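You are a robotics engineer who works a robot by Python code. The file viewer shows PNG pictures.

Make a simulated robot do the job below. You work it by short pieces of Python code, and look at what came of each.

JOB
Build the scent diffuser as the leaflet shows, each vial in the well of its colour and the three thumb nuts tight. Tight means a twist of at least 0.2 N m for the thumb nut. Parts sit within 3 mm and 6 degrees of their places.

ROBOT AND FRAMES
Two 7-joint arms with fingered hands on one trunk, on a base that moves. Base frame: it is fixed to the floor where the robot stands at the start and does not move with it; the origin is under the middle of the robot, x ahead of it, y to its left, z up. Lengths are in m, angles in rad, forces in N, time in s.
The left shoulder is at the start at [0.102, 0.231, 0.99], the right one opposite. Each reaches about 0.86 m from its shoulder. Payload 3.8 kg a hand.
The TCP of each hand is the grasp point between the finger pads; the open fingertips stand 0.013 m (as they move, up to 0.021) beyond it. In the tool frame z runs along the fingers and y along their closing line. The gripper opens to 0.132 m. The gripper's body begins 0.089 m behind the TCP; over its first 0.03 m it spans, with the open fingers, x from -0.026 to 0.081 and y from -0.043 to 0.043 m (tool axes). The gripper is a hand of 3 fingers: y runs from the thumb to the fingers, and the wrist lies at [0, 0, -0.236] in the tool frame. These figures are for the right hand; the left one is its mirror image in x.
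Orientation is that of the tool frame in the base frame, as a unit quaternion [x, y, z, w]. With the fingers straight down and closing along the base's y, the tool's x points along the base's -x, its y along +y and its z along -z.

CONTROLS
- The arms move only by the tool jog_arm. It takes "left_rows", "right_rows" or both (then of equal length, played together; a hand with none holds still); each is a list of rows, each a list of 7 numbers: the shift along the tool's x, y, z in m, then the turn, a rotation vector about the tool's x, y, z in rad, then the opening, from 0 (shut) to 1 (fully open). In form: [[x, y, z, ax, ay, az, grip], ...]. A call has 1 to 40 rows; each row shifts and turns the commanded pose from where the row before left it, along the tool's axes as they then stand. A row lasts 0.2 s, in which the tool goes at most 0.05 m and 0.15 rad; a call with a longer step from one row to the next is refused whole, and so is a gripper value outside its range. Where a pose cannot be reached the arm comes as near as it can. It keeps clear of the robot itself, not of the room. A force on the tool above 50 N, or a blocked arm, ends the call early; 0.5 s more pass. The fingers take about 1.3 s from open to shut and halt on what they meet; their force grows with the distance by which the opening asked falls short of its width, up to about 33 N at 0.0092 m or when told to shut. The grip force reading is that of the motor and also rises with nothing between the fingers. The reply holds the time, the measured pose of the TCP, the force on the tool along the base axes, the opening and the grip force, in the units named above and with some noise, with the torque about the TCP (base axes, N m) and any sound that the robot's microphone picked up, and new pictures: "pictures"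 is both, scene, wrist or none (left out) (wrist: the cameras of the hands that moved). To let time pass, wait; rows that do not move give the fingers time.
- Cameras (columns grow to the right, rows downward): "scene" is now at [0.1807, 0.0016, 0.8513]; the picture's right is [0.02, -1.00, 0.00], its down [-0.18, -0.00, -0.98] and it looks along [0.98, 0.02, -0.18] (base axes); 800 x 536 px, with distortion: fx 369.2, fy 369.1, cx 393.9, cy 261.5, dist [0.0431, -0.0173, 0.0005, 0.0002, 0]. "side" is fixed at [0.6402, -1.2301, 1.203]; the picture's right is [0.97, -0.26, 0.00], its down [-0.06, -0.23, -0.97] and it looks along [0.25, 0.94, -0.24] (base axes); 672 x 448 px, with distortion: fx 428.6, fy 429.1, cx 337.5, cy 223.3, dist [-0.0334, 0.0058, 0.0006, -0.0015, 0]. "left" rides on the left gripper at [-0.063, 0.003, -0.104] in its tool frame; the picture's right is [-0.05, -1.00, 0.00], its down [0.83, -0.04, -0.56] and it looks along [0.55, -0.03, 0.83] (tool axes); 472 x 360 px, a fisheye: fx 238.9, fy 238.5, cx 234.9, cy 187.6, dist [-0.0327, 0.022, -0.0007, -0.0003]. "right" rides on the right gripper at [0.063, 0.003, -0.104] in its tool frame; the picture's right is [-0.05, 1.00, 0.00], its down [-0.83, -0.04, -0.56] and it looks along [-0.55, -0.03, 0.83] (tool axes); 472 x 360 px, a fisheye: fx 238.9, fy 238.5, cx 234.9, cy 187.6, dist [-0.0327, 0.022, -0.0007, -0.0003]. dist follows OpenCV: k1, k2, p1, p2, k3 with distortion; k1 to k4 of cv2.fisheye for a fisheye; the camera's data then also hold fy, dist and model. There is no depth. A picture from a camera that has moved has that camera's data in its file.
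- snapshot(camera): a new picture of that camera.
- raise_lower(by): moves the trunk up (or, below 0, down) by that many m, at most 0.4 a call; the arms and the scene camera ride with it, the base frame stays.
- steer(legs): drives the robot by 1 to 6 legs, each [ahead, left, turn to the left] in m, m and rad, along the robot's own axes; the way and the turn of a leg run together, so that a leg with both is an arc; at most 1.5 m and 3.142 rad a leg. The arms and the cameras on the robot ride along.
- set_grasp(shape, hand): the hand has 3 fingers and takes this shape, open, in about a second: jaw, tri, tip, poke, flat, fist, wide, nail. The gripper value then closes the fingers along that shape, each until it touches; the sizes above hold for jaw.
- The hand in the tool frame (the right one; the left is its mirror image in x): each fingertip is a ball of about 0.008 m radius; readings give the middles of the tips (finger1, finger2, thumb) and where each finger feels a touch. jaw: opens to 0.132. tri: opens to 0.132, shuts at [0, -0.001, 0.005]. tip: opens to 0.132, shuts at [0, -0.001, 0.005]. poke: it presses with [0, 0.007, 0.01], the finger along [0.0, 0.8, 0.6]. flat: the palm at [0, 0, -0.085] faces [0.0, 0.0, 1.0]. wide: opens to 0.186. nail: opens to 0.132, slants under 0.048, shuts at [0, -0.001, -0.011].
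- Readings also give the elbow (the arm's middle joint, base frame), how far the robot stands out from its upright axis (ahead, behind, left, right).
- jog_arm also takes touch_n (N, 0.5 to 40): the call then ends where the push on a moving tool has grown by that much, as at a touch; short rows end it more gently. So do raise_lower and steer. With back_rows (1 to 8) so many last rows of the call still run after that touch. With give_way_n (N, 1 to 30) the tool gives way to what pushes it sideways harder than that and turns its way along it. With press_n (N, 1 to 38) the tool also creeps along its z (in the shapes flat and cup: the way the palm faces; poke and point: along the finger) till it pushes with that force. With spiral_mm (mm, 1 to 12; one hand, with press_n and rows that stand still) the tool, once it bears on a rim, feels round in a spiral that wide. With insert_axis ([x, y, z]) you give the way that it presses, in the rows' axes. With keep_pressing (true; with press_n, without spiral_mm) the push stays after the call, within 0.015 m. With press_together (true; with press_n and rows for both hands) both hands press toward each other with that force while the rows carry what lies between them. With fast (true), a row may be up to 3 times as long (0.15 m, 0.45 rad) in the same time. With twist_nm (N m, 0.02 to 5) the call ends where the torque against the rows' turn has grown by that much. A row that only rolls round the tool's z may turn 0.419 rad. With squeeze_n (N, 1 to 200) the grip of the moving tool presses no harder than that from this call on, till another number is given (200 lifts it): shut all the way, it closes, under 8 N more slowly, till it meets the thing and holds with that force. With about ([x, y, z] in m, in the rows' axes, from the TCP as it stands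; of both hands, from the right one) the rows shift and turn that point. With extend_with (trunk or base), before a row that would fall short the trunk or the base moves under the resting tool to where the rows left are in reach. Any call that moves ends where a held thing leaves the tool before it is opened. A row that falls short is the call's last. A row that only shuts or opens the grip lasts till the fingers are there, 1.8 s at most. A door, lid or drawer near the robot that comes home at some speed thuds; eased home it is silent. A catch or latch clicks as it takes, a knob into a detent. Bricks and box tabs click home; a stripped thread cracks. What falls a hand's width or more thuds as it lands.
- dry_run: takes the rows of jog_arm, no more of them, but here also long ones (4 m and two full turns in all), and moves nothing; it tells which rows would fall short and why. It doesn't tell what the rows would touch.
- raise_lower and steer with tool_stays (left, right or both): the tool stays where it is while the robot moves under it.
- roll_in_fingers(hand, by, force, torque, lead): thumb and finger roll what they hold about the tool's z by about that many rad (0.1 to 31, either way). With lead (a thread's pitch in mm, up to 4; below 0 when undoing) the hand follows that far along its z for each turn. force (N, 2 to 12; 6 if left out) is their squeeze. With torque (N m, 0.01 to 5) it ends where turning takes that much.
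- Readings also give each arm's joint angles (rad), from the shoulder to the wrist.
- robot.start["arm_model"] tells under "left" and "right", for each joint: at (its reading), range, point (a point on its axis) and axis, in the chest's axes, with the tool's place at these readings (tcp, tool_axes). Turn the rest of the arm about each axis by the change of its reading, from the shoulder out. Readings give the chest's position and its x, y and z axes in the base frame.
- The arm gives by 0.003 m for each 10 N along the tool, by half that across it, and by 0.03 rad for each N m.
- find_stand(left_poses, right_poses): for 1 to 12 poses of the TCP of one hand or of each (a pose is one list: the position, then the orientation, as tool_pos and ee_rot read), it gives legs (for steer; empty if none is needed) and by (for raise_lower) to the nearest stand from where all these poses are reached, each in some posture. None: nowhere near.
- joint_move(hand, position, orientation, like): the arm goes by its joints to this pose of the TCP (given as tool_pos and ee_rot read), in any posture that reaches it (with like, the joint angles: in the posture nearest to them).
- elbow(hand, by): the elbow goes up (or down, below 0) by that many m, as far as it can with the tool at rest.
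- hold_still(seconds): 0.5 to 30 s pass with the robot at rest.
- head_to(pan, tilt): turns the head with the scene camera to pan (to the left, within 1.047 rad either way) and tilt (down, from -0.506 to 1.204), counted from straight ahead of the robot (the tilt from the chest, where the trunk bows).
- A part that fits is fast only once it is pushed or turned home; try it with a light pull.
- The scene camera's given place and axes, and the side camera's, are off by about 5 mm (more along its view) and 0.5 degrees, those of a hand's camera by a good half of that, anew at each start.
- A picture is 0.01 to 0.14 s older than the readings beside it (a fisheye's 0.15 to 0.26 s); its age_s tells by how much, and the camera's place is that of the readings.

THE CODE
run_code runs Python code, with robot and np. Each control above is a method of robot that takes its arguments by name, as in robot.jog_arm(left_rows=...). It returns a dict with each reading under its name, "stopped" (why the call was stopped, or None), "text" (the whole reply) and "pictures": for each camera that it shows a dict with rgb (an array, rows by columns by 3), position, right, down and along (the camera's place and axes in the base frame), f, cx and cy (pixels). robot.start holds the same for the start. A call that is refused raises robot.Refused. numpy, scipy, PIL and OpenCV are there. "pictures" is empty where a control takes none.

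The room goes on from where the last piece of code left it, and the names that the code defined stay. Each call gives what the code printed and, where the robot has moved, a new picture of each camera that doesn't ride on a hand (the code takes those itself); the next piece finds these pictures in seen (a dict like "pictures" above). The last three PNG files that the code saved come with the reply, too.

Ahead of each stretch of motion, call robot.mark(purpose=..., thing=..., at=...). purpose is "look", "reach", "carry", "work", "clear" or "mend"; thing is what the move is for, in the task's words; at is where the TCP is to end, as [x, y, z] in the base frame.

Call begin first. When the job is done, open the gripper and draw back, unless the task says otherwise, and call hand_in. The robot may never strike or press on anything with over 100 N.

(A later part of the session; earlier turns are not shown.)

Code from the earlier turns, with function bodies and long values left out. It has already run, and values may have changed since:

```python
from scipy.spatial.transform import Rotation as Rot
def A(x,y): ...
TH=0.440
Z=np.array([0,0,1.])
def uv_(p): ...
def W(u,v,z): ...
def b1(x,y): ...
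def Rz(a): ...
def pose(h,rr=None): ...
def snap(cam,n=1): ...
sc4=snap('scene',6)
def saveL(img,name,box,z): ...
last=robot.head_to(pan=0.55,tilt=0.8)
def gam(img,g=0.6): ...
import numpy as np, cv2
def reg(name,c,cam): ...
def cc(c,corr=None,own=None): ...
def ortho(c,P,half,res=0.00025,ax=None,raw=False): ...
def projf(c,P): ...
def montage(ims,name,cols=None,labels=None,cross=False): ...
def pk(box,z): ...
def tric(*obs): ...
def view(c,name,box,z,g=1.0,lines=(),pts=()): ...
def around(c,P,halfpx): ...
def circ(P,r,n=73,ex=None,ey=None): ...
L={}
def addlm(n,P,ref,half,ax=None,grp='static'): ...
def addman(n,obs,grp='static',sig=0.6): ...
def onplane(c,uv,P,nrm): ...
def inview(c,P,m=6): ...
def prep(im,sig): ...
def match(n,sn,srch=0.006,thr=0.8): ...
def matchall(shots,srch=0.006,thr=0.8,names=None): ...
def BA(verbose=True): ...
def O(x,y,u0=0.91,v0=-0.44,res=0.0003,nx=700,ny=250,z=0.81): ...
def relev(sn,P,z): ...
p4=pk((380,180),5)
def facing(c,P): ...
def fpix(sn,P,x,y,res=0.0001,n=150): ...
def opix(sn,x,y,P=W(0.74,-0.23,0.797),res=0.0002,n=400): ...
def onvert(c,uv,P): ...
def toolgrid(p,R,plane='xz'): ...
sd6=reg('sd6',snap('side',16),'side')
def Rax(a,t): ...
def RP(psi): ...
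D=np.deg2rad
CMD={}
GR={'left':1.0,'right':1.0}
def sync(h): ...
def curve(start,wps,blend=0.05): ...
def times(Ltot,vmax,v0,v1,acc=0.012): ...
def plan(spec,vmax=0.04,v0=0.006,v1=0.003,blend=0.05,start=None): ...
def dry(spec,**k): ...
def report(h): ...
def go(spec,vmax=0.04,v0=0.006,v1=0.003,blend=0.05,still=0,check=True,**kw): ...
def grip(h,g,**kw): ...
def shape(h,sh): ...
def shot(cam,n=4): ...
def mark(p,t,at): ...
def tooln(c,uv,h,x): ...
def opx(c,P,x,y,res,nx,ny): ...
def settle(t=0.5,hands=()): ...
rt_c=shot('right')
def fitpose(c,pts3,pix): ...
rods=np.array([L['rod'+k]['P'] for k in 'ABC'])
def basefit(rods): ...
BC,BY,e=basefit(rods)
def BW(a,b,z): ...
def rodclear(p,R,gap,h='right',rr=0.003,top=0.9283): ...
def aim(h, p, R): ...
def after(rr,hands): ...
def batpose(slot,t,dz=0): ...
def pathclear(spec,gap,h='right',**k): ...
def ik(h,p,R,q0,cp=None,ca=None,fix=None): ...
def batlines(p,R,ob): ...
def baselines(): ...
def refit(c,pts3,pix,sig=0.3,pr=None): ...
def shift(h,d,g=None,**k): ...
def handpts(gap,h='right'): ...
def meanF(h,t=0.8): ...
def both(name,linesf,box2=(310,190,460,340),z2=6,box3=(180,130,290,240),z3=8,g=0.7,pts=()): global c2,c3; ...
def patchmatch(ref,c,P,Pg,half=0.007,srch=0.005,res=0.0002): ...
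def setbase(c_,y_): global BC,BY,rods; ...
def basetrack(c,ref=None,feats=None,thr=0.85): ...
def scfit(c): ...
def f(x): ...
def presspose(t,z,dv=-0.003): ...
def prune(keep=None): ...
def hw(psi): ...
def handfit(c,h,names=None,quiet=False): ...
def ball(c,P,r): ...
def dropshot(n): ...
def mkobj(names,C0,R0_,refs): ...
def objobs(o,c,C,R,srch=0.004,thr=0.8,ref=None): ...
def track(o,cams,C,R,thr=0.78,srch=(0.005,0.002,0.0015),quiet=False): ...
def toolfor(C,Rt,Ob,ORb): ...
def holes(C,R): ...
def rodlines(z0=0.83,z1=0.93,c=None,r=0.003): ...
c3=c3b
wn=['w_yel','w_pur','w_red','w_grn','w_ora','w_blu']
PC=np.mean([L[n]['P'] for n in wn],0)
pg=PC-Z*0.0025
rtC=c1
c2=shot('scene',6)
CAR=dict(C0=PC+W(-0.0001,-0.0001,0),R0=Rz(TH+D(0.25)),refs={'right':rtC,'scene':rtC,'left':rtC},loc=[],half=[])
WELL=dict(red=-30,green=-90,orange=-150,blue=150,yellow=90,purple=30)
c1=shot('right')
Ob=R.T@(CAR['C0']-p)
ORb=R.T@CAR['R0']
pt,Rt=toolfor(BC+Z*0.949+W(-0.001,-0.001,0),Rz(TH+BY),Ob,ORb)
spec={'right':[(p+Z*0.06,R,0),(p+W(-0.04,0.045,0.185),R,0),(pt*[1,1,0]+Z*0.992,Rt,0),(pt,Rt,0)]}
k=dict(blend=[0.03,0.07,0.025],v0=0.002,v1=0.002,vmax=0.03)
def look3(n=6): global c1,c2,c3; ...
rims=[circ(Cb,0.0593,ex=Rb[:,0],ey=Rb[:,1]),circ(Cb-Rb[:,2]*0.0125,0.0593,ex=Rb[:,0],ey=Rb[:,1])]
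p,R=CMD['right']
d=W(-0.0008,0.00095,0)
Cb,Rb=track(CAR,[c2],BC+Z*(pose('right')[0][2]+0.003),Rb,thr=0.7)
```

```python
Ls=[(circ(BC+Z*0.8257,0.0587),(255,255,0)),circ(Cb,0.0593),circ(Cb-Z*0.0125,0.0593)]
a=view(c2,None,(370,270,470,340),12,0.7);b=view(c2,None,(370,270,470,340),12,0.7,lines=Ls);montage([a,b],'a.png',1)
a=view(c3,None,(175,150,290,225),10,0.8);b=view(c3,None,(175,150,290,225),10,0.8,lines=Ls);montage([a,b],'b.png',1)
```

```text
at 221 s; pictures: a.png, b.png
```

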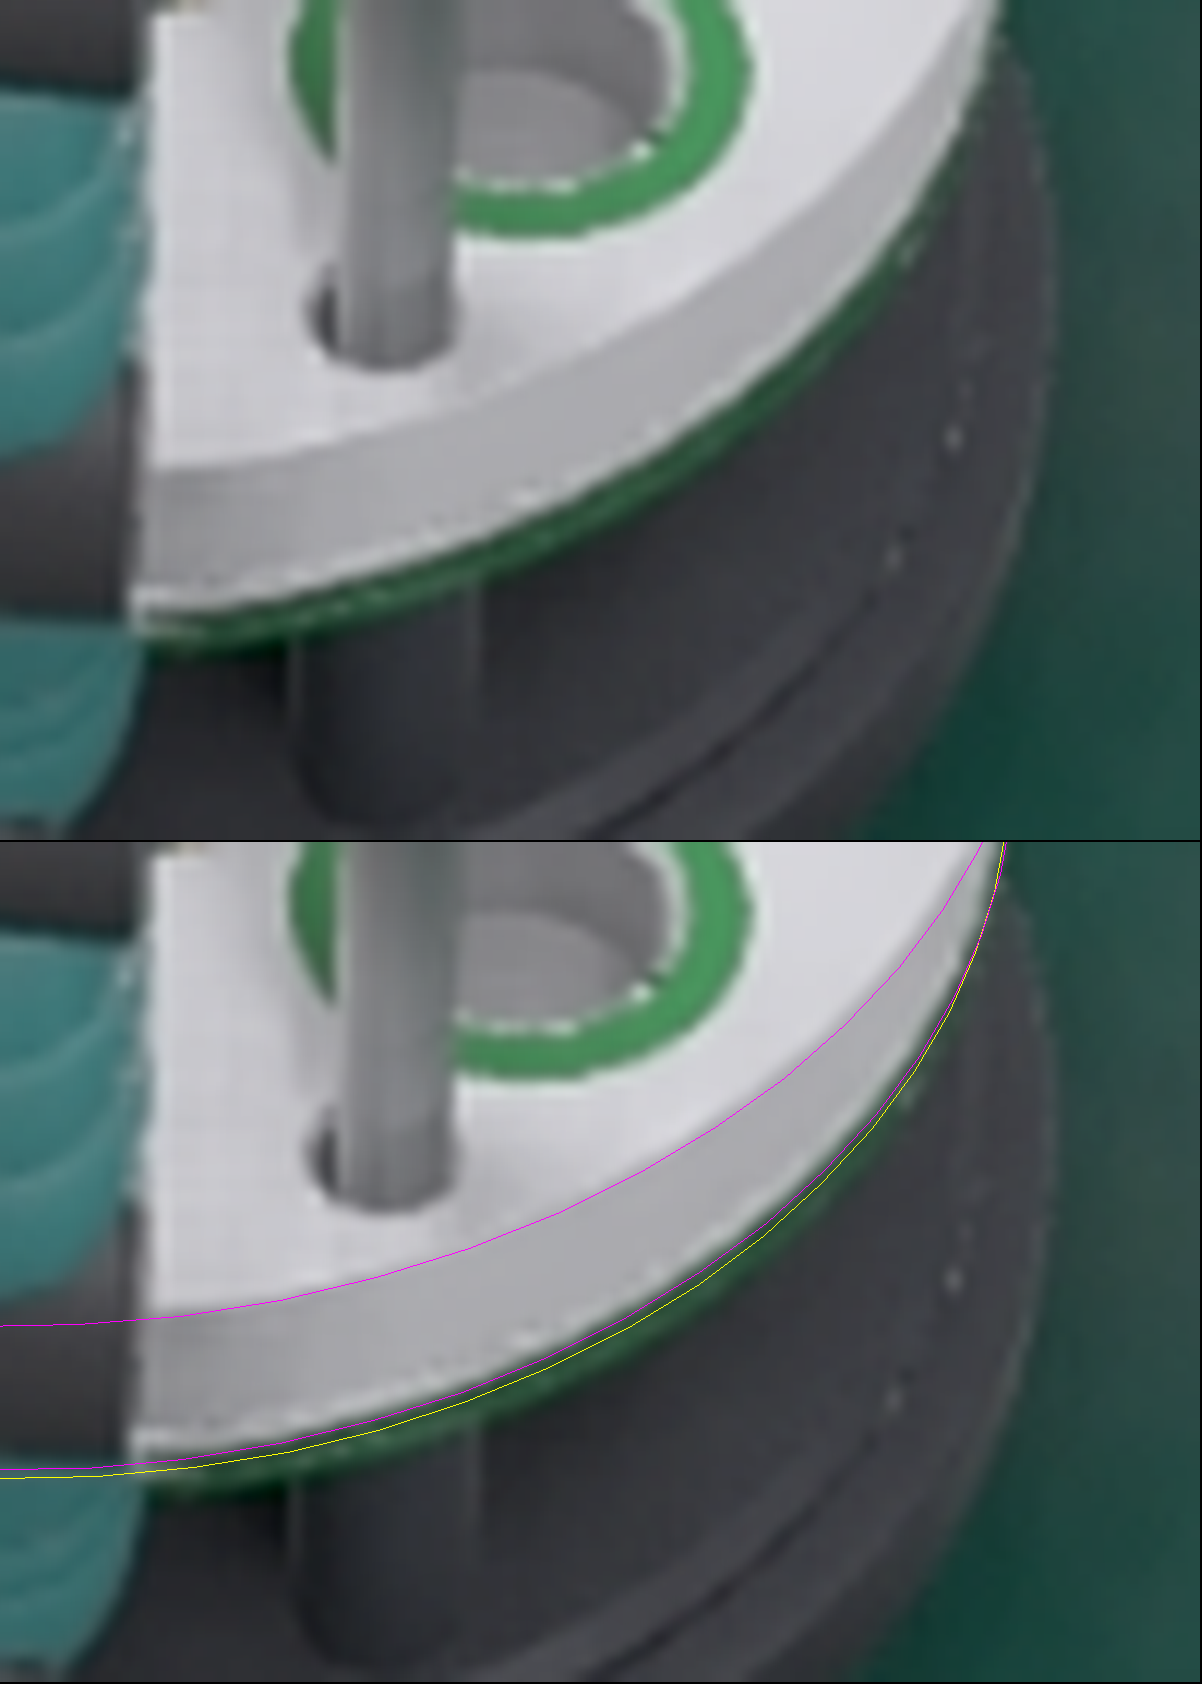

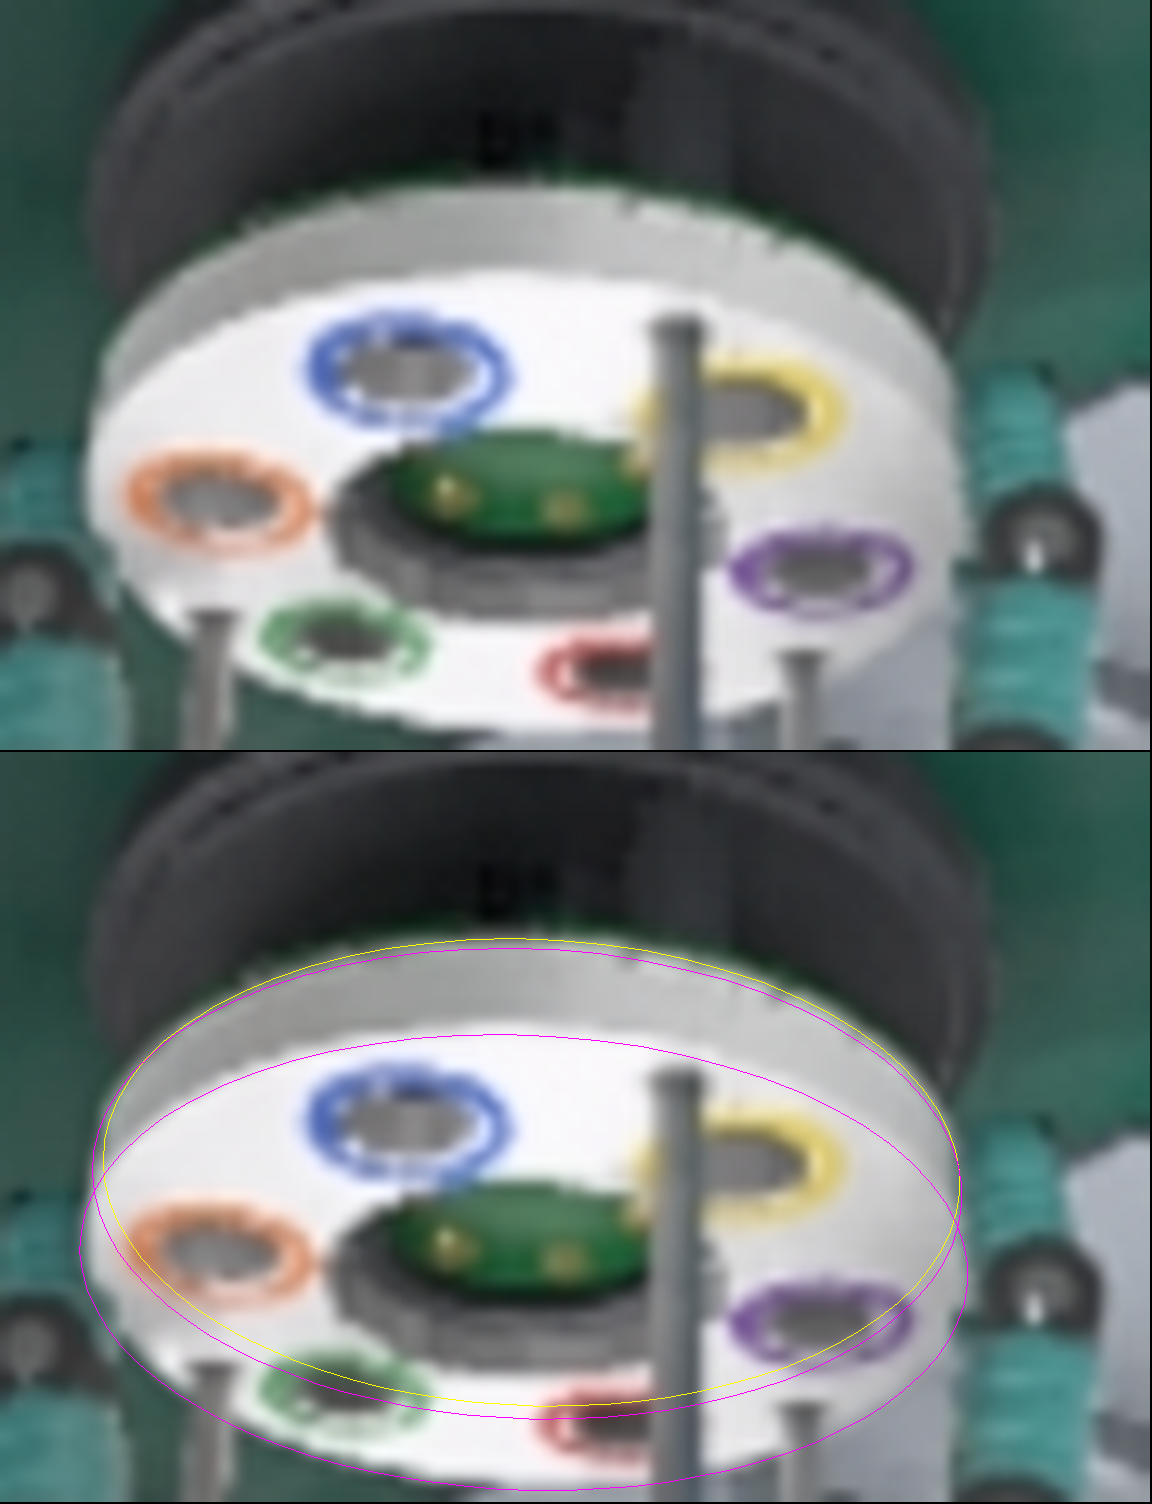

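```python
p,R=CMD['right']
mark('clear','vial carousel',p*[1,1,0]+Z*0.98)
go({'right':[(p-Z*0.001,R,1.0)]},vmax=0.002,v0=0.002,v1=0.002,still=3)
look3()
Cb,Rb=track(CAR,[c2],Cb,Rb,thr=0.7);track(CAR,[c1],Cb,Rb,thr=0.7);
Ls=[(circ(BC+Z*0.8257,0.0587),(255,255,0)),circ(Cb,0.0593),circ(Cb-Z*0.0125,0.0593)]
a=view(c2,None,(370,270,470,340),12,0.7);b=view(c2,None,(370,270,470,340),12,0.7,lines=Ls);montage([a,b],'a.png',1)
```

```text
right uv [ 0.7348 -0.2287  0.835 ] err mm [ 0.8  1.5 -1.2] mrad [-0.  3.  0.] gap 0.1321 gf 0.0 F [0.6 0.4 0.4] T [0.03 0.03 0.01] q [1.854, 0.101, -1.656, 1.45, 1.63, -1.182, 1.203]
[3] med res 0.0 C [ 0.7342 -0.2306  0.8405] rot deg (u,v,z) [-0.33 -0.18 -1.67]
[5] med res 0.05 C [ 0.7359 -0.2307  0.8391] rot deg (u,v,z) [ 0.22 -0.26 -1.47]
at 226 s; pictures: scene, side, a.png
```

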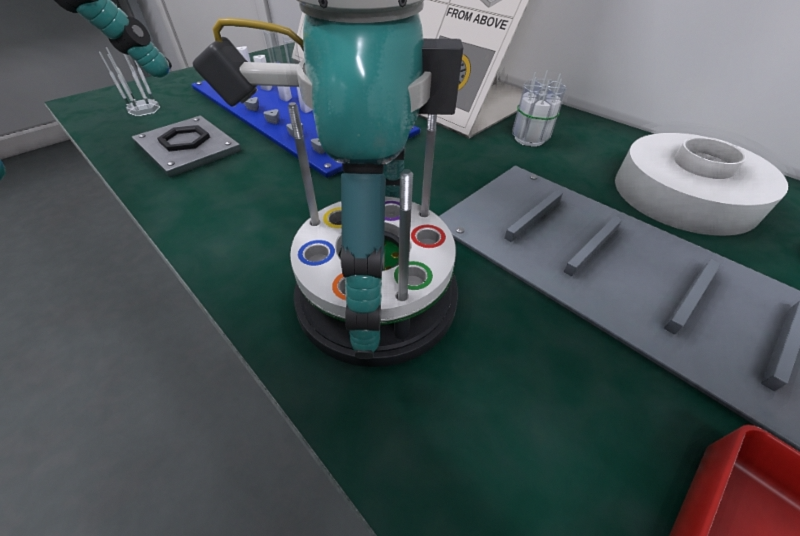

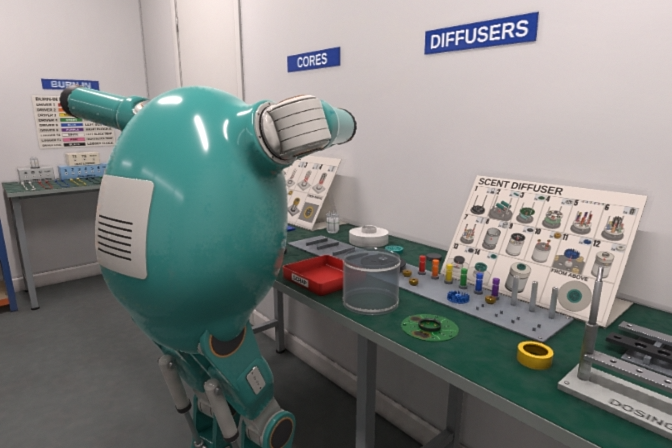

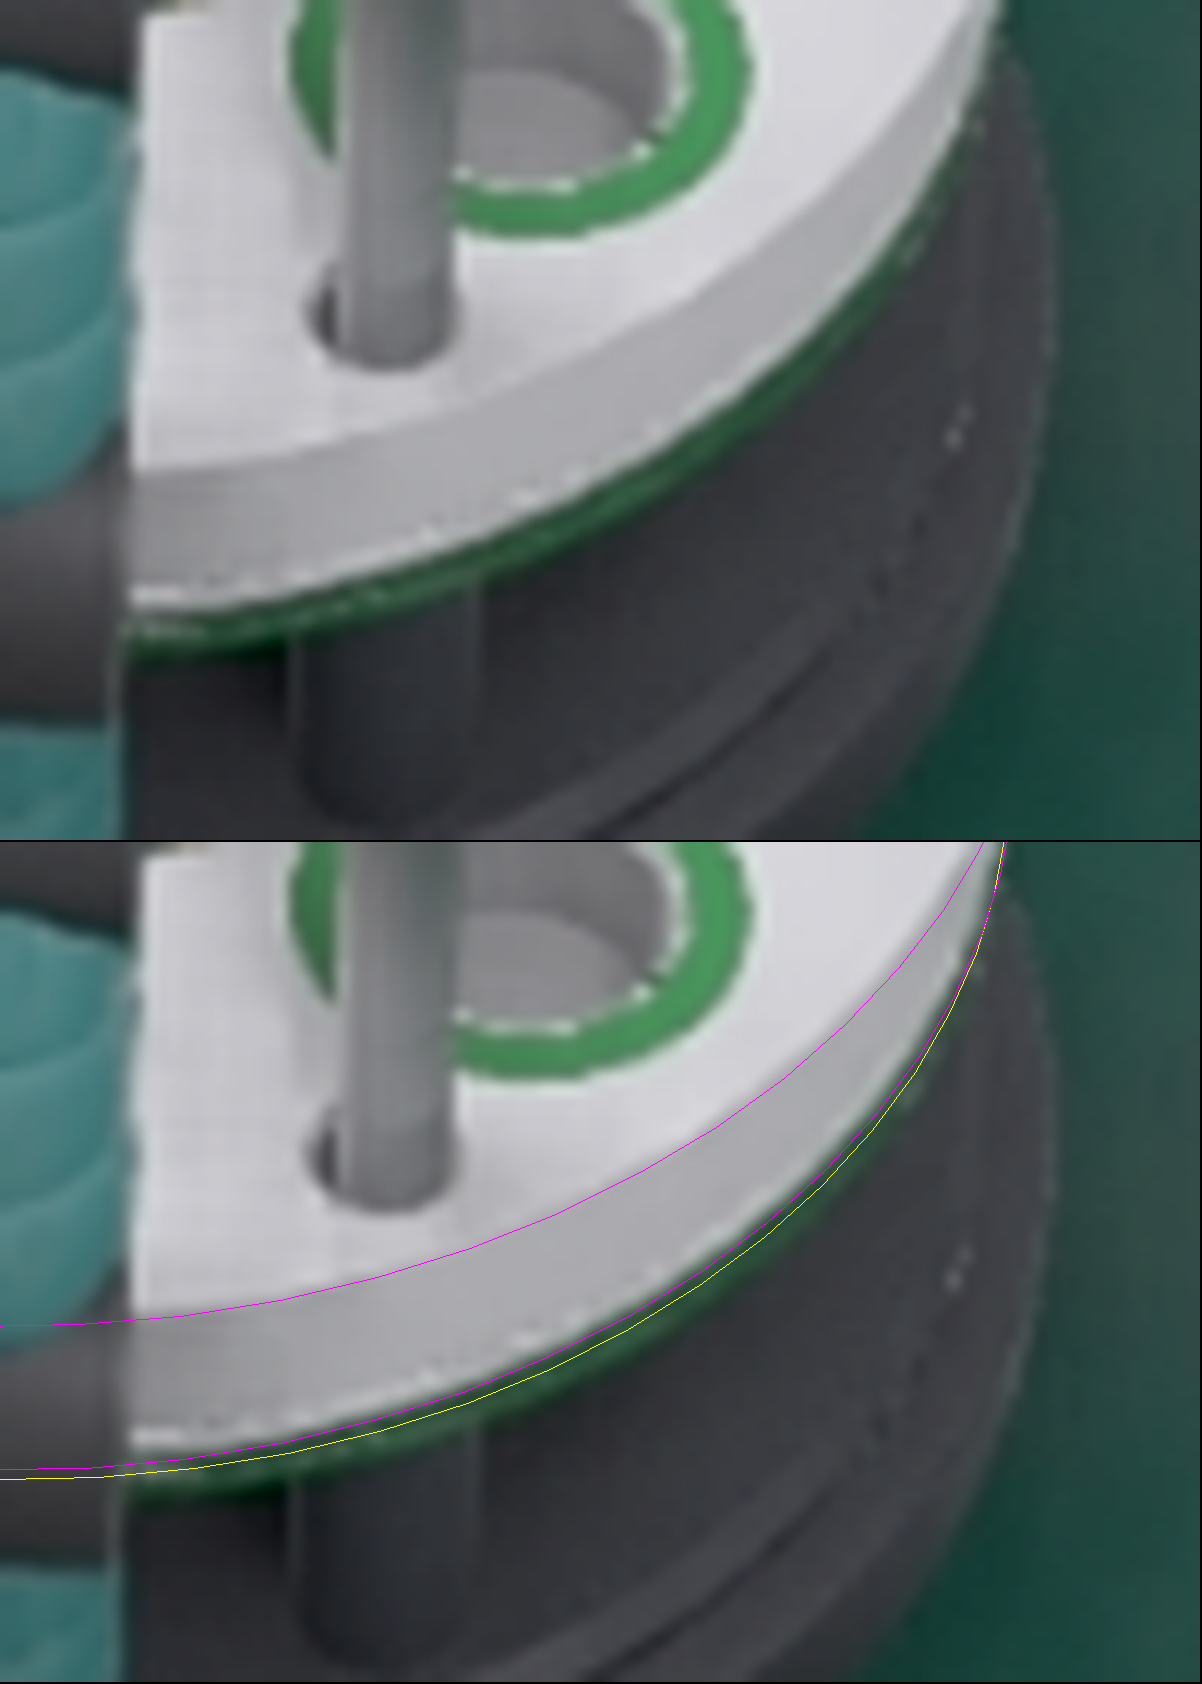

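```python
VN=['red','orange','yellow','green','blue','purple']
tops4=[(110,429),(260,384),(399,343),(525,305),(645,270),(755,237)]
topsS=[(849,268),(895,281),(943,297),(994,312),(1049,329),(1107,346)]
VP={}
for n,a,b in zip(VN,tops4,topsS):
    P,e=tric((sc4,p4(*a)),(sd6,A(*b)));VP[n]=P;print(n,uv_(P),e)
def viallines(c,P,h=0.05,r=0.008,axis=Z):
    ex=np.cross(P-cc(c)['position'],axis);ex/=np.linalg.norm(ex);ey=np.cross(axis,ex)
    return [circ(P,r,ex=ex,ey=ey),circ(P-axis*h,r,ex=ex,ey=ey)]
Ls=sum([viallines(sc4,P) for P in VP.values()],[])
view(sc4,'a.png',(385,215,555,315),9,0.8,lines=Ls)
montage([view(rt_c,None,(290,0,380,140),7,0.8,lines=Ls),view(sd6,None,(410,245,510,305),9,0.8,lines=Ls)],'b.png')
```

```text
red [ 0.9528 -0.6886  0.8356] [[0.0, 0.4], [0.1, -0.1]]
orange [ 0.9533 -0.7323  0.8358] [[0.0, 0.0], [0.0, -0.0]]
yellow [ 0.9533 -0.7763  0.8352] [[0.0, 0.3], [0.1, -0.2]]
green [ 0.9538 -0.8198  0.8352] [[0.0, 0.2], [0.0, -0.1]]
blue [ 0.954  -0.8643  0.8349] [[0.0, 0.1], [0.0, -0.1]]
purple [ 0.9543 -0.9084  0.8351] [[-0.0, -0.0], [-0.0, 0.0]]
at 226 s; pictures: a.png, b.png
```

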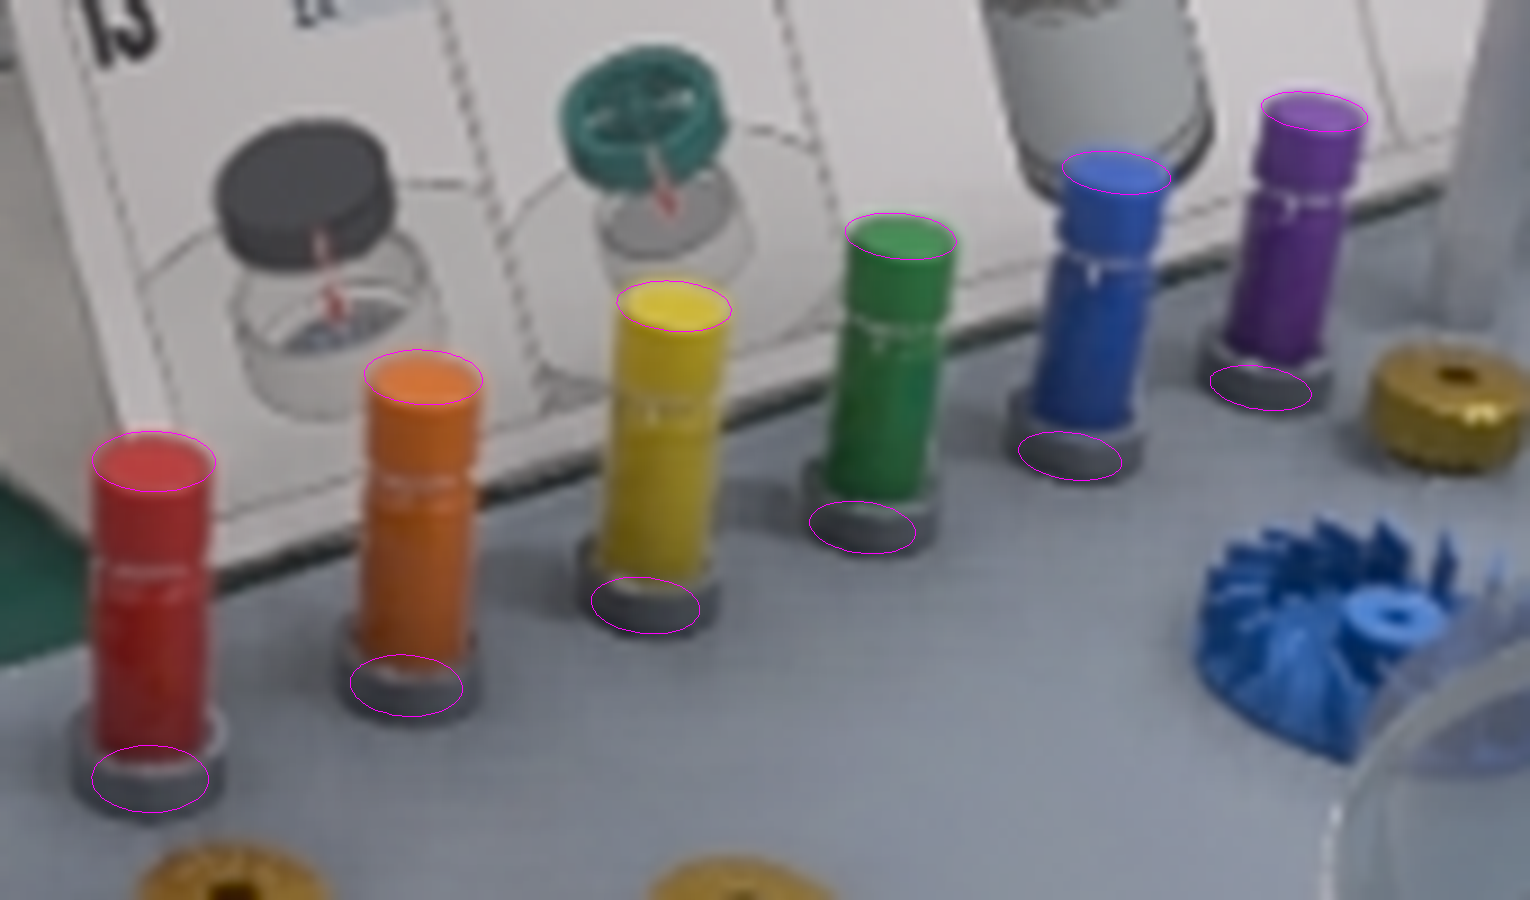

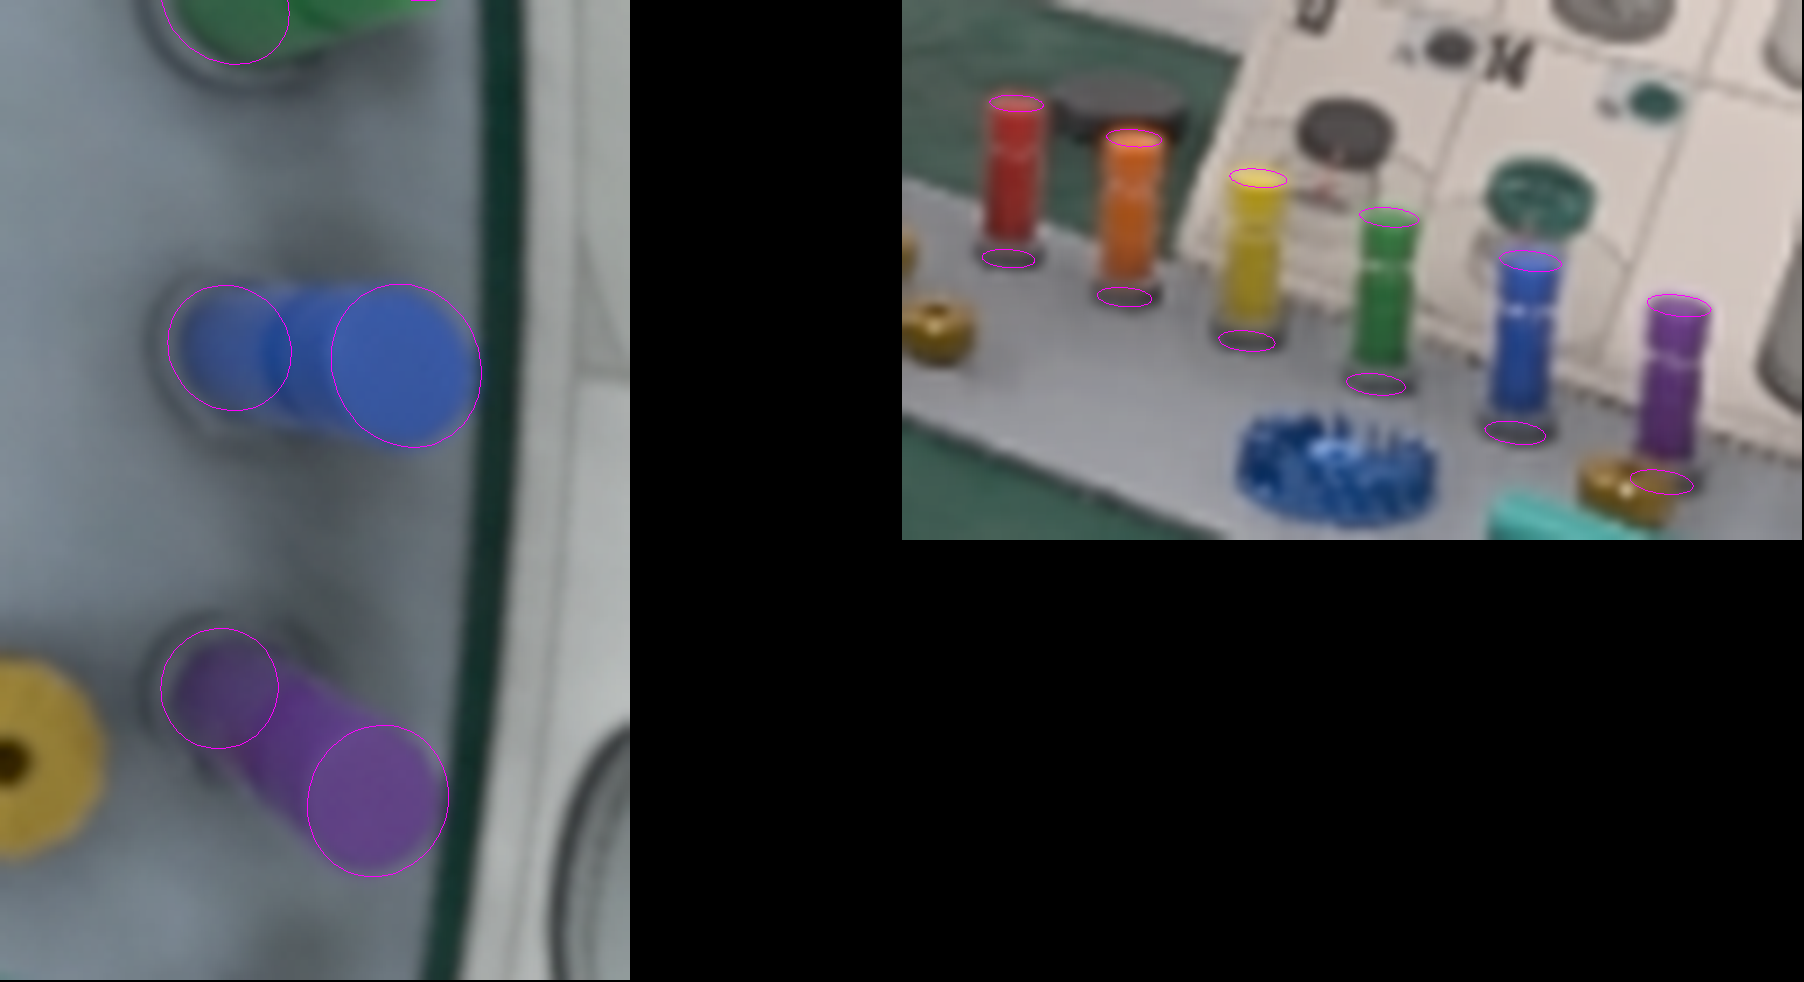

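```python
CC=W(0.7345,-0.2306,0.840);CY=D(-1.55)
def wellpos(n): a=D(WELL[n])+CY+TH;return CC+0.041*np.array([np.cos(a),np.sin(a),0])
def cylclear(p,R,gap,cyls,h='right'):
    S=handpts(gap,h);Q=p+S[:,:3]@R.T;out=[]
    for c_,r_,top in cyls:
        dr=np.maximum(0,np.linalg.norm(Q[:,:2]-c_[:2],axis=1)-r_);dz=np.maximum(0,Q[:,2]-top)
        inside=np.minimum(0,np.linalg.norm(Q[:,:2]-c_[:2],axis=1)-r_)*(dz==0)
        out.append((np.hypot(dr,dz)+inside-S[:,3]).min())
    return np.array(out)*1000
order=['purple','yellow','red','blue','green','orange']
for i,n in enumerate(order):
    cy=[(r_,0.003,0.9305) for r_ in rods]+[(wellpos(m),0.008,0.881) for m in order[:i]]
    res=[]
    for psi in range(-120,181,15):
        R=RP(D(psi));p=wellpos(n)*[1,1,0]+Z*0.8785-R[:,1]*0.0028
        res.append((psi,int(round(cylclear(p,R,0.018,cy).min()))))
    print(n,res)
```

```text
purple [(-120, -9), (-105, -7), (-90, -3), (-75, 2), (-60, 6), (-45, 11), (-30, 15), (-15, 10), (0, 4), (15, -3), (30, -9), (45, -10), (60, -3), (75, 3), (90, 6), (105, 15), (120, 11), (135, 7), (150, 2), (165, -2), (180, -7)]
yellow [(-120, -10), (-105, -8), (-90, -3), (-75, 2), (-60, 7), (-45, 10), (-30, 6), (-15, 1), (0, -4), (15, -8), (30, -10), (45, -6), (60, -1), (75, -3), (90, -8), (105, -11), (120, -6), (135, -2), (150, 3), (165, 7), (180, 7)]
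red [(-120, 5), (-105, 1), (-90, -3), (-75, -9), (-60, -8), (-45, -3), (-30, -5), (-15, -11), (0, -6), (15, -1), (30, 1), (45, 3), (60, 8), (75, 12), (90, 5), (105, 2), (120, -4), (135, -11), (150, -8), (165, -1), (180, 2)]
blue [(-120, 7), (-105, 2), (-90, 1), (-75, -2), (-60, -11), (-45, -8), (-30, -4), (-15, -12), (0, -6), (15, 2), (30, 7), (45, 11), (60, 16), (75, 13), (90, 7), (105, 4), (120, 1), (135, -7), (150, -11), (165, -2), (180, 6)]
green [(-120, 6), (-105, 1), (-90, -4), (-75, -9), (-60, -9), (-45, -4), (-30, 1), (-15, 3), (0, 8), (15, 7), (30, 2), (45, -2), (60, -7), (75, -11), (90, -7), (105, -2), (120, -2), (135, -7), (150, -10), (165, -8), (180, -3)]
orange [(-120, -9), (-105, -1), (-90, 1), (-75, 3), (-60, 7), (-45, 2), (-30, 1), (-15, 2), (0, 4), (15, -4), (30, -12), (45, -5), (60, 2), (75, 4), (90, 9), (105, 14), (120, 15), (135, 10), (150, 6), (165, 1), (180, -8)]
at 226 s; pictures: none, as the robot has not moved
```

```python
PSI=dict(purple=-30,yellow=-45,red=72,blue=58,green=5,orange=-60)
VY=0.0028
def vgrasp(n,psi=-75):
    R=RP(D(psi));return VP[n]*[1,1,0]+Z*0.8332-R[:,1]*VY,R
def reachvial(n,psi=-75,g0=None):
    p,R=CMD['right'];pg,Rg=vgrasp(n,psi);g0=GR['right'] if g0 is None else g0
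    Rm=R@Rot.from_rotvec(Rot.from_matrix(R.T@Rg).as_rotvec()*0.25).as_matrix()
    spec={'right':[(p*[1,1,0]+Z*0.985,R,g0),(W(0.83,-0.42,0.985),Rm,0.22),(pg*[1,1,0]+Z*0.93,Rg,0.22),(pg,Rg,0.22)]}
    k=dict(blend=[0.035,0.08,0.05],v0=0.003,v1=0.002)
    mark('reach',n+' vial',pg);go(spec,still=2,**k)
    global c1
    c1=shot('right');p,R=CMD['right']
    return view(c1,None,(170,120,310,250),6,0.85,lines=[circ(p+R@[0,VY,-0.002]+(c1['position']-(p+R@[0.063,0.003,-0.104])),0.008)])
# re-anchor my bookkeeping on the carousel seen from the hand
def anchor(o,c,Ctrue,Rtrue,h='right'):
    Cm,Rm=track(o,[c],Ctrue,Rtrue,thr=0.7,quiet=True);pm,Rr=c['tool'][h];nom=np.array([0.063 if h=='right' else -0.063,0.003,-0.104])
    pt=c['position']-Rr@nom+(Ctrue-Cm);print('true-cmd',(uv_(pt-CMD[h][0])*1000).round(1),'true-read',(uv_(pt-pm)*1000).round(1));return pt
CMD['right']=(anchor(CAR,c1,CC,Rz(TH+CY)),CMD['right'][1])
montage([reachvial('purple')],'a.png')
c2=shot('scene',6);scC=c2;Cb,Rb=track(CAR,[c2],CC,Rz(TH+CY),thr=0.6);
```

```text
true-cmd [-0.2  0.1  0. ] true-read [-1.  -1.4  1.2]
right uv [ 0.9502 -0.9097  0.8353] err mm [-1.4 -0.5  2.1] mrad [-4.  5. -2.] gap 0.0306 gf 0.1 F [-0.9  0.1 -0.1] T [-0.02 -0.   -0.04] q [1.374, 1.744, -1.765, 1.63, 1.822, -0.953, 0.086]
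[6] med res 0.06 C [ 0.7342 -0.2305  0.8405] rot deg (u,v,z) [-0.41 -0.04 -1.59]
at 235 s; pictures: scene, side, a.png
```

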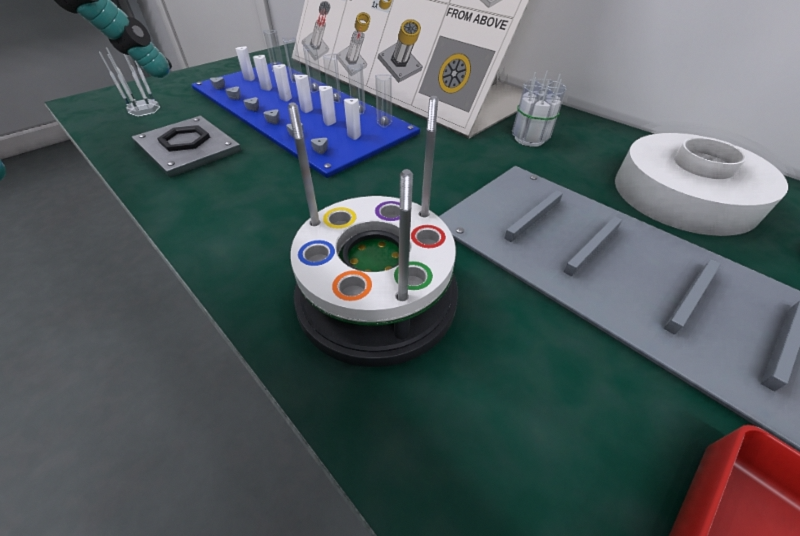

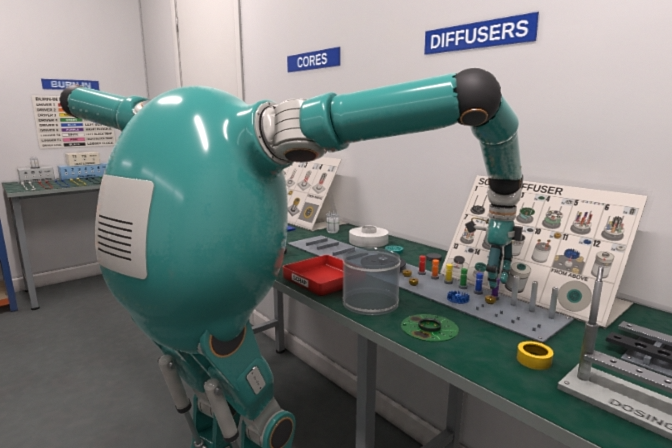

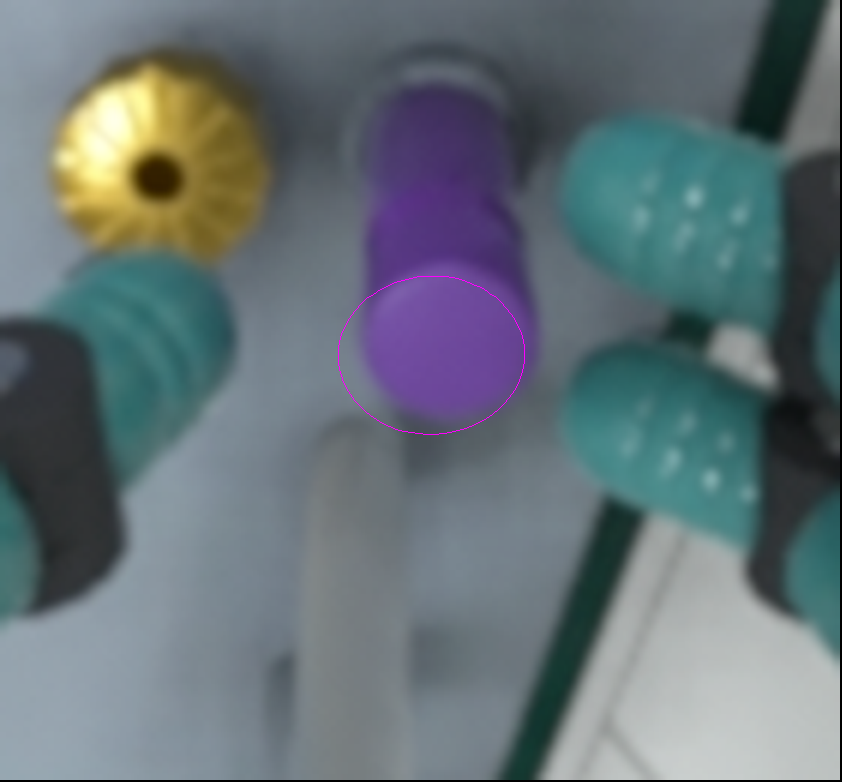

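```python
import inspect
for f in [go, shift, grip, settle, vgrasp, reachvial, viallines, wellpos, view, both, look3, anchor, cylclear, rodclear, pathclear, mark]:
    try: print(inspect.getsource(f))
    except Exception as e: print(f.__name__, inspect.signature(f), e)
print(CMD['right'][0], pose('right')[0], GR)
```

```text
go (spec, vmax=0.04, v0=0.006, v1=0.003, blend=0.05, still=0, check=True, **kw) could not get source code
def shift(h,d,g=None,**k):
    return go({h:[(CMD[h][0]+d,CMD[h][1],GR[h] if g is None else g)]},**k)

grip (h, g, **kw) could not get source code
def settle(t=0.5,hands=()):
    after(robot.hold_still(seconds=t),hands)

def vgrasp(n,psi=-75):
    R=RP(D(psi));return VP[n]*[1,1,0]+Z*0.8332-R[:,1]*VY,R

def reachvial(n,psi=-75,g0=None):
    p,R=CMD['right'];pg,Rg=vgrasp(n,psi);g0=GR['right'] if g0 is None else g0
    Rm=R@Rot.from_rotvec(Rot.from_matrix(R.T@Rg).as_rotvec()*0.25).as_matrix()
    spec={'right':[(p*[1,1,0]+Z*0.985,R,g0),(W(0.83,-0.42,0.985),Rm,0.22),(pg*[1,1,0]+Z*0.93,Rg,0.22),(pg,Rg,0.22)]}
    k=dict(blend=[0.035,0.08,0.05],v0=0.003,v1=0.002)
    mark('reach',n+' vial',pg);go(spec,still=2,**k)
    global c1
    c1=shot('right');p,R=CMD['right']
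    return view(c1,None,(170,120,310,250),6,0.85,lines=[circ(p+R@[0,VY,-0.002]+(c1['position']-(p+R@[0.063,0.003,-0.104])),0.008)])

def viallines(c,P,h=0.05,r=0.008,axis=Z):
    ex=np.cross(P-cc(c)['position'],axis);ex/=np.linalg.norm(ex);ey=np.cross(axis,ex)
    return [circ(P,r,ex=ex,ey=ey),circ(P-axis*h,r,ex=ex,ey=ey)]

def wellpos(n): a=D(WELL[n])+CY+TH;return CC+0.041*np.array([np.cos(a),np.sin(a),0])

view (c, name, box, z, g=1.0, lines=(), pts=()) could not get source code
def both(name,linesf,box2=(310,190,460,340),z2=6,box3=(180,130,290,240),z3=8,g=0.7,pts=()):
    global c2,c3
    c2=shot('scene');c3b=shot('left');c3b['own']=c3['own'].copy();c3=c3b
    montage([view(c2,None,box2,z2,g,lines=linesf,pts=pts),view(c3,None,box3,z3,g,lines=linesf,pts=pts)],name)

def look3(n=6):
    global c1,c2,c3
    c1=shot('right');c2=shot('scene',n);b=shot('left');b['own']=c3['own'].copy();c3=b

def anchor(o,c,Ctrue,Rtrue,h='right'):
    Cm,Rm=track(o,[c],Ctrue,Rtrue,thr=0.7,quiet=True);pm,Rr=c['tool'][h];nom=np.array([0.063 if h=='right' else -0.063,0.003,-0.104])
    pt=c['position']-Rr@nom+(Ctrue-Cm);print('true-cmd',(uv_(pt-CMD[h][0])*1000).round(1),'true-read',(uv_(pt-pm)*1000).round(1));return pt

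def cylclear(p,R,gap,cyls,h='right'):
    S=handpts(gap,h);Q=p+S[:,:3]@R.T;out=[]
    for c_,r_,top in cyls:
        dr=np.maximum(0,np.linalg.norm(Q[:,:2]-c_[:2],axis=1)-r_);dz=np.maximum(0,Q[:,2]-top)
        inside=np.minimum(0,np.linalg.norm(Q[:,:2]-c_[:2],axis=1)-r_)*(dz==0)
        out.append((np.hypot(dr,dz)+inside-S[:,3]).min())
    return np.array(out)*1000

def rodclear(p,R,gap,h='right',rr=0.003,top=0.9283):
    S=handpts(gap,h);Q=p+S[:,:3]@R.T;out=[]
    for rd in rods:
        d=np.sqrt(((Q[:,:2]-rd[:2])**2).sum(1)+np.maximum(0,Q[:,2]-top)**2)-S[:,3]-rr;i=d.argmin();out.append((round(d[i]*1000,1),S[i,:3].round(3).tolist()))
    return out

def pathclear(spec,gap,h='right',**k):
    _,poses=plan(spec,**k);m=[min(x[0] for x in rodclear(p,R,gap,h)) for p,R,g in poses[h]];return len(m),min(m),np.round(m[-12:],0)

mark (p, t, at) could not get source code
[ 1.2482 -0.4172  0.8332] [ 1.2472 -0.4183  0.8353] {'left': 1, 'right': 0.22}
at 235 s; pictures: none, as the robot has not moved
```

```python
c1=shot('right');p,R=CMD['right']
print(uv_(p),R.round(3))
off=(c1['position']-(p+R@[0.063,0.003,-0.104]))
print('off',off)
im=view(c1,'a.png',(120,80,360,300),4,0.85,lines=[circ(p+R@[0,VY,-0.002]+off,0.008)])
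from PIL import Image
Image.fromarray(c1['rgb']).resize((944,720)).save('b.png')
print(last['text'] if isinstance(last,dict) and 'text' in last else type(last))
```

```text
[ 0.9516 -0.9092  0.8332] [[-0.646  0.764  0.   ]
 [ 0.764  0.646  0.   ]
 [ 0.     0.    -1.   ]]
off [-0.0016 -0.0027  0.0036]
clock: 232.1
left_tool_pos: [0.6044, 0.1926, 0.9279]
left_ee_rot: [0.953, -0.234, 0.185, 0.045]
left_force: [-0.3, 0.7, 1.2]
left_mean force: [0.0, -0.11, -0.31]
left_wrist_torque: [0.02, -0.01, 0.0]
left_finger_gap: 0.1319
left_finger_force: 0.0
left_shape: jaw
left_fingertips: [[-0.011, 0.0738, 0.0049], [0.0116, 0.0737, 0.0056], [0.0002, -0.0743, 0.0036]]
left_joint angles: [2.03, 2.159, -2.187, 2.443, -1.403, 0.909, 0.89]
left_elbow: [0.2519, 0.1832, 1.2493]
right_tool_pos: [1.2472, -0.4183, 0.8353]
right_ee_rot: [0.422, 0.907, -0.003, 0.0]
right_force: [-0.8, -0.3, -0.1]
right_mean force: [-0.07, -0.38, -0.21]
right_wrist_torque: [-0.02, -0.01, -0.04]
right_finger_gap: 0.0306
right_finger_force: 0.1
right_shape: jaw
right_fingertips: [[0.0117, 0.0221, 0.0046], [-0.012, 0.0235, 0.0048], [0.0003, -0.0237, 0.0047]]
right_joint angles: [1.374, 1.744, -1.765, 1.63, 1.822, -0.953, 0.086]
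right_elbow: [1.0524, -0.5738, 1.2411]
right joints allow a turn about the tool's z of: [2.967, -2.967]
trunk travel left (down, up): [-0.466, 0.015]
robot x, y, heading: [0.6099, -0.2326, 0.711]
stands out: [0.427, 0.28, 0.621, 0.625]
chest position: [0.6059, -0.2343, 1.1706]
chest axes: [[0.7476, 0.6349, -0.1947], [-0.6473, 0.7622, 0.0], [0.1484, 0.1261, 0.9809]]
head pan, tilt: [0.55, 0.799]
at 239 s; pictures: a.png, b.png
```

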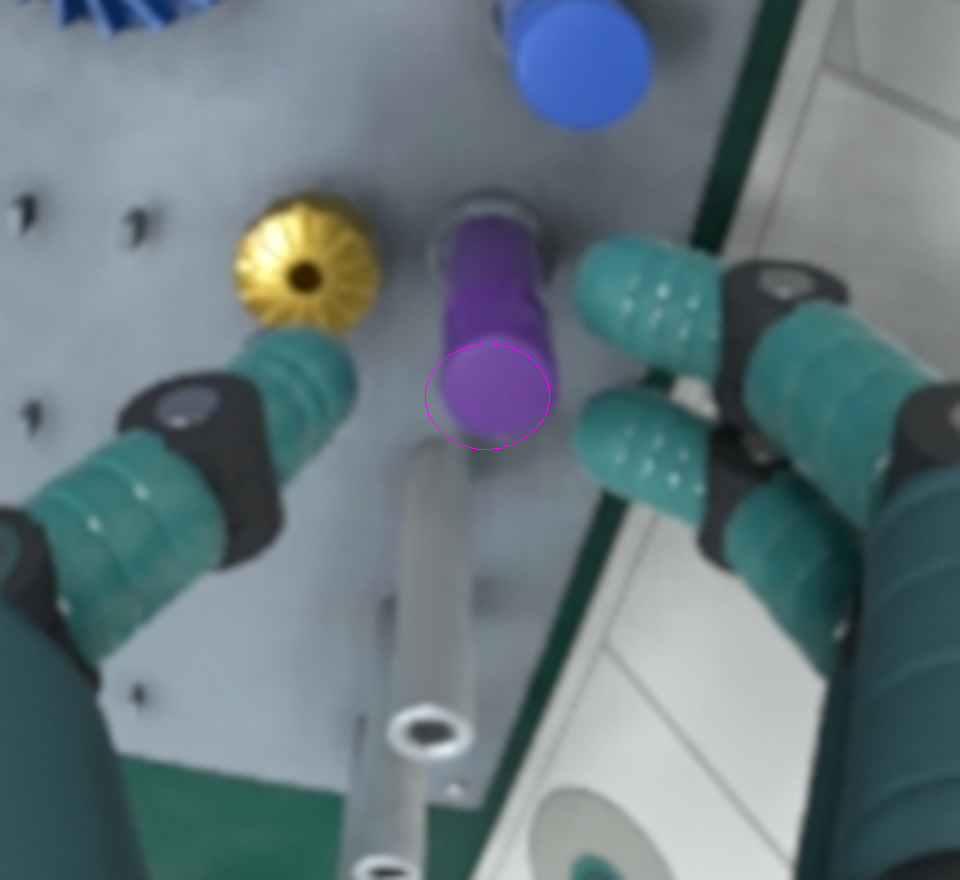

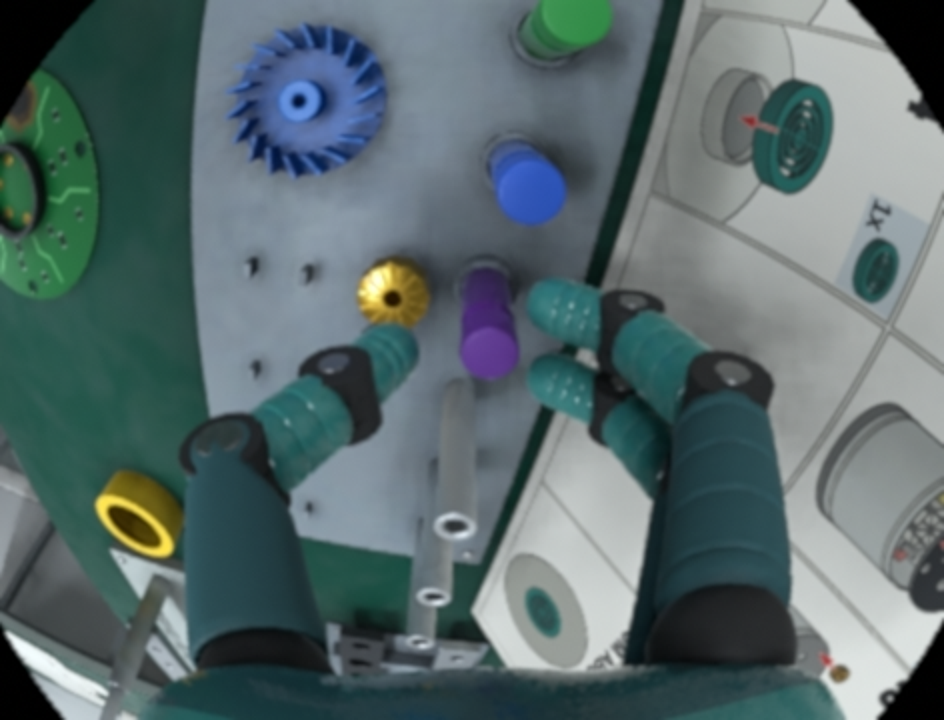

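```python
p,R=CMD['right']
mark('reach','purple vial',p+R@[0,0.0013,0.0015])
shift('right',R@[-0.0003,0.0013,0.0015],g=0.17,v0=0.002,v1=0.002)
r=grip('right',0,squeeze_n=8)
settle(0.5,['right'])
def rep(h='right'):
    print('\n'.join(l for l in last['text'].split('\n') if l.startswith(h+'_') and not 'elbow' in l and not 'ee_rot' in l and not 'joint' in l or 'heard' in l or 'stop' in l or 'clock' in l))
rep()
c1=shot('right');p,R=CMD['right']
off=(c1['position']-(p+R@[0.063,0.003,-0.104]))
im=view(c1,'a.png',(170,110,310,250),6,0.85,lines=[circ(p+R@[0,VY,-0.002]+off,0.0074),circ(p+R@[0,VY,0.048]+off,0.0074)])
```

```text
right uv [ 0.9506 -0.9102  0.8341] err mm [-2.4 -1.1  2.4] mrad [-4.  5. -2.] gap 0.0271 gf 1.3 F [ 0.2 -0.1  0.2] T [-0.01 -0.    0.01] q [1.372, 1.738, -1.765, 1.623, 1.826, -0.951, 0.086]
  * right_touch : [[0.0076, 0.0065, 0.0067], [-0.0059, 0.0066, 0.0051], [0.0001, -0.005, 0.0033]]
right uv [ 0.9506 -0.9102  0.8343] err mm [-2.4 -1.1  2.6] mrad [-3.  3. -2.] gap 0.006 gf 5.7 F [ 0.2  0.5 -0.3] T [-0.01  0.    0.01] q [1.372, 1.738, -1.765, 1.623, 1.824, -0.951, 0.086]
  * right_touch : [[0.0076, 0.0073, 0.0056], [-0.0059, 0.0065, 0.0048], [0.0003, -0.0049, 0.0041]]
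right uv [ 0.9505 -0.9101  0.8342] err mm [-2.5 -1.   2.5] mrad [-4.  5. -2.] gap 0.0055 gf 5.6 F [-0.6  0.3  0. ] T [-0.01 -0.    0.01] q [1.372, 1.738, -1.765, 1.623, 1.824, -0.951, 0.086]
clock: 242.5
right_tool_pos: [1.2476, -0.4186, 0.8342]
right_force: [-0.7, 0.0, 0.0]
right_mean force: [0.19, -0.62, 0.1]
right_wrist_torque: [-0.01, -0.01, 0.01]
right_finger_gap: 0.0055
right_finger_force: 5.6
right_shape: jaw
right_fingertips: [[0.0123, 0.0111, 0.0052], [-0.0124, 0.0093, 0.0051], [0.0005, -0.0125, 0.0043]]
right_touch: [[0.0076, 0.0073, 0.0056], [-0.0059, 0.0065, 0.0048], [0.0003, -0.0049, 0.0041]]
at 243 s; pictures: scene, side, a.png
```

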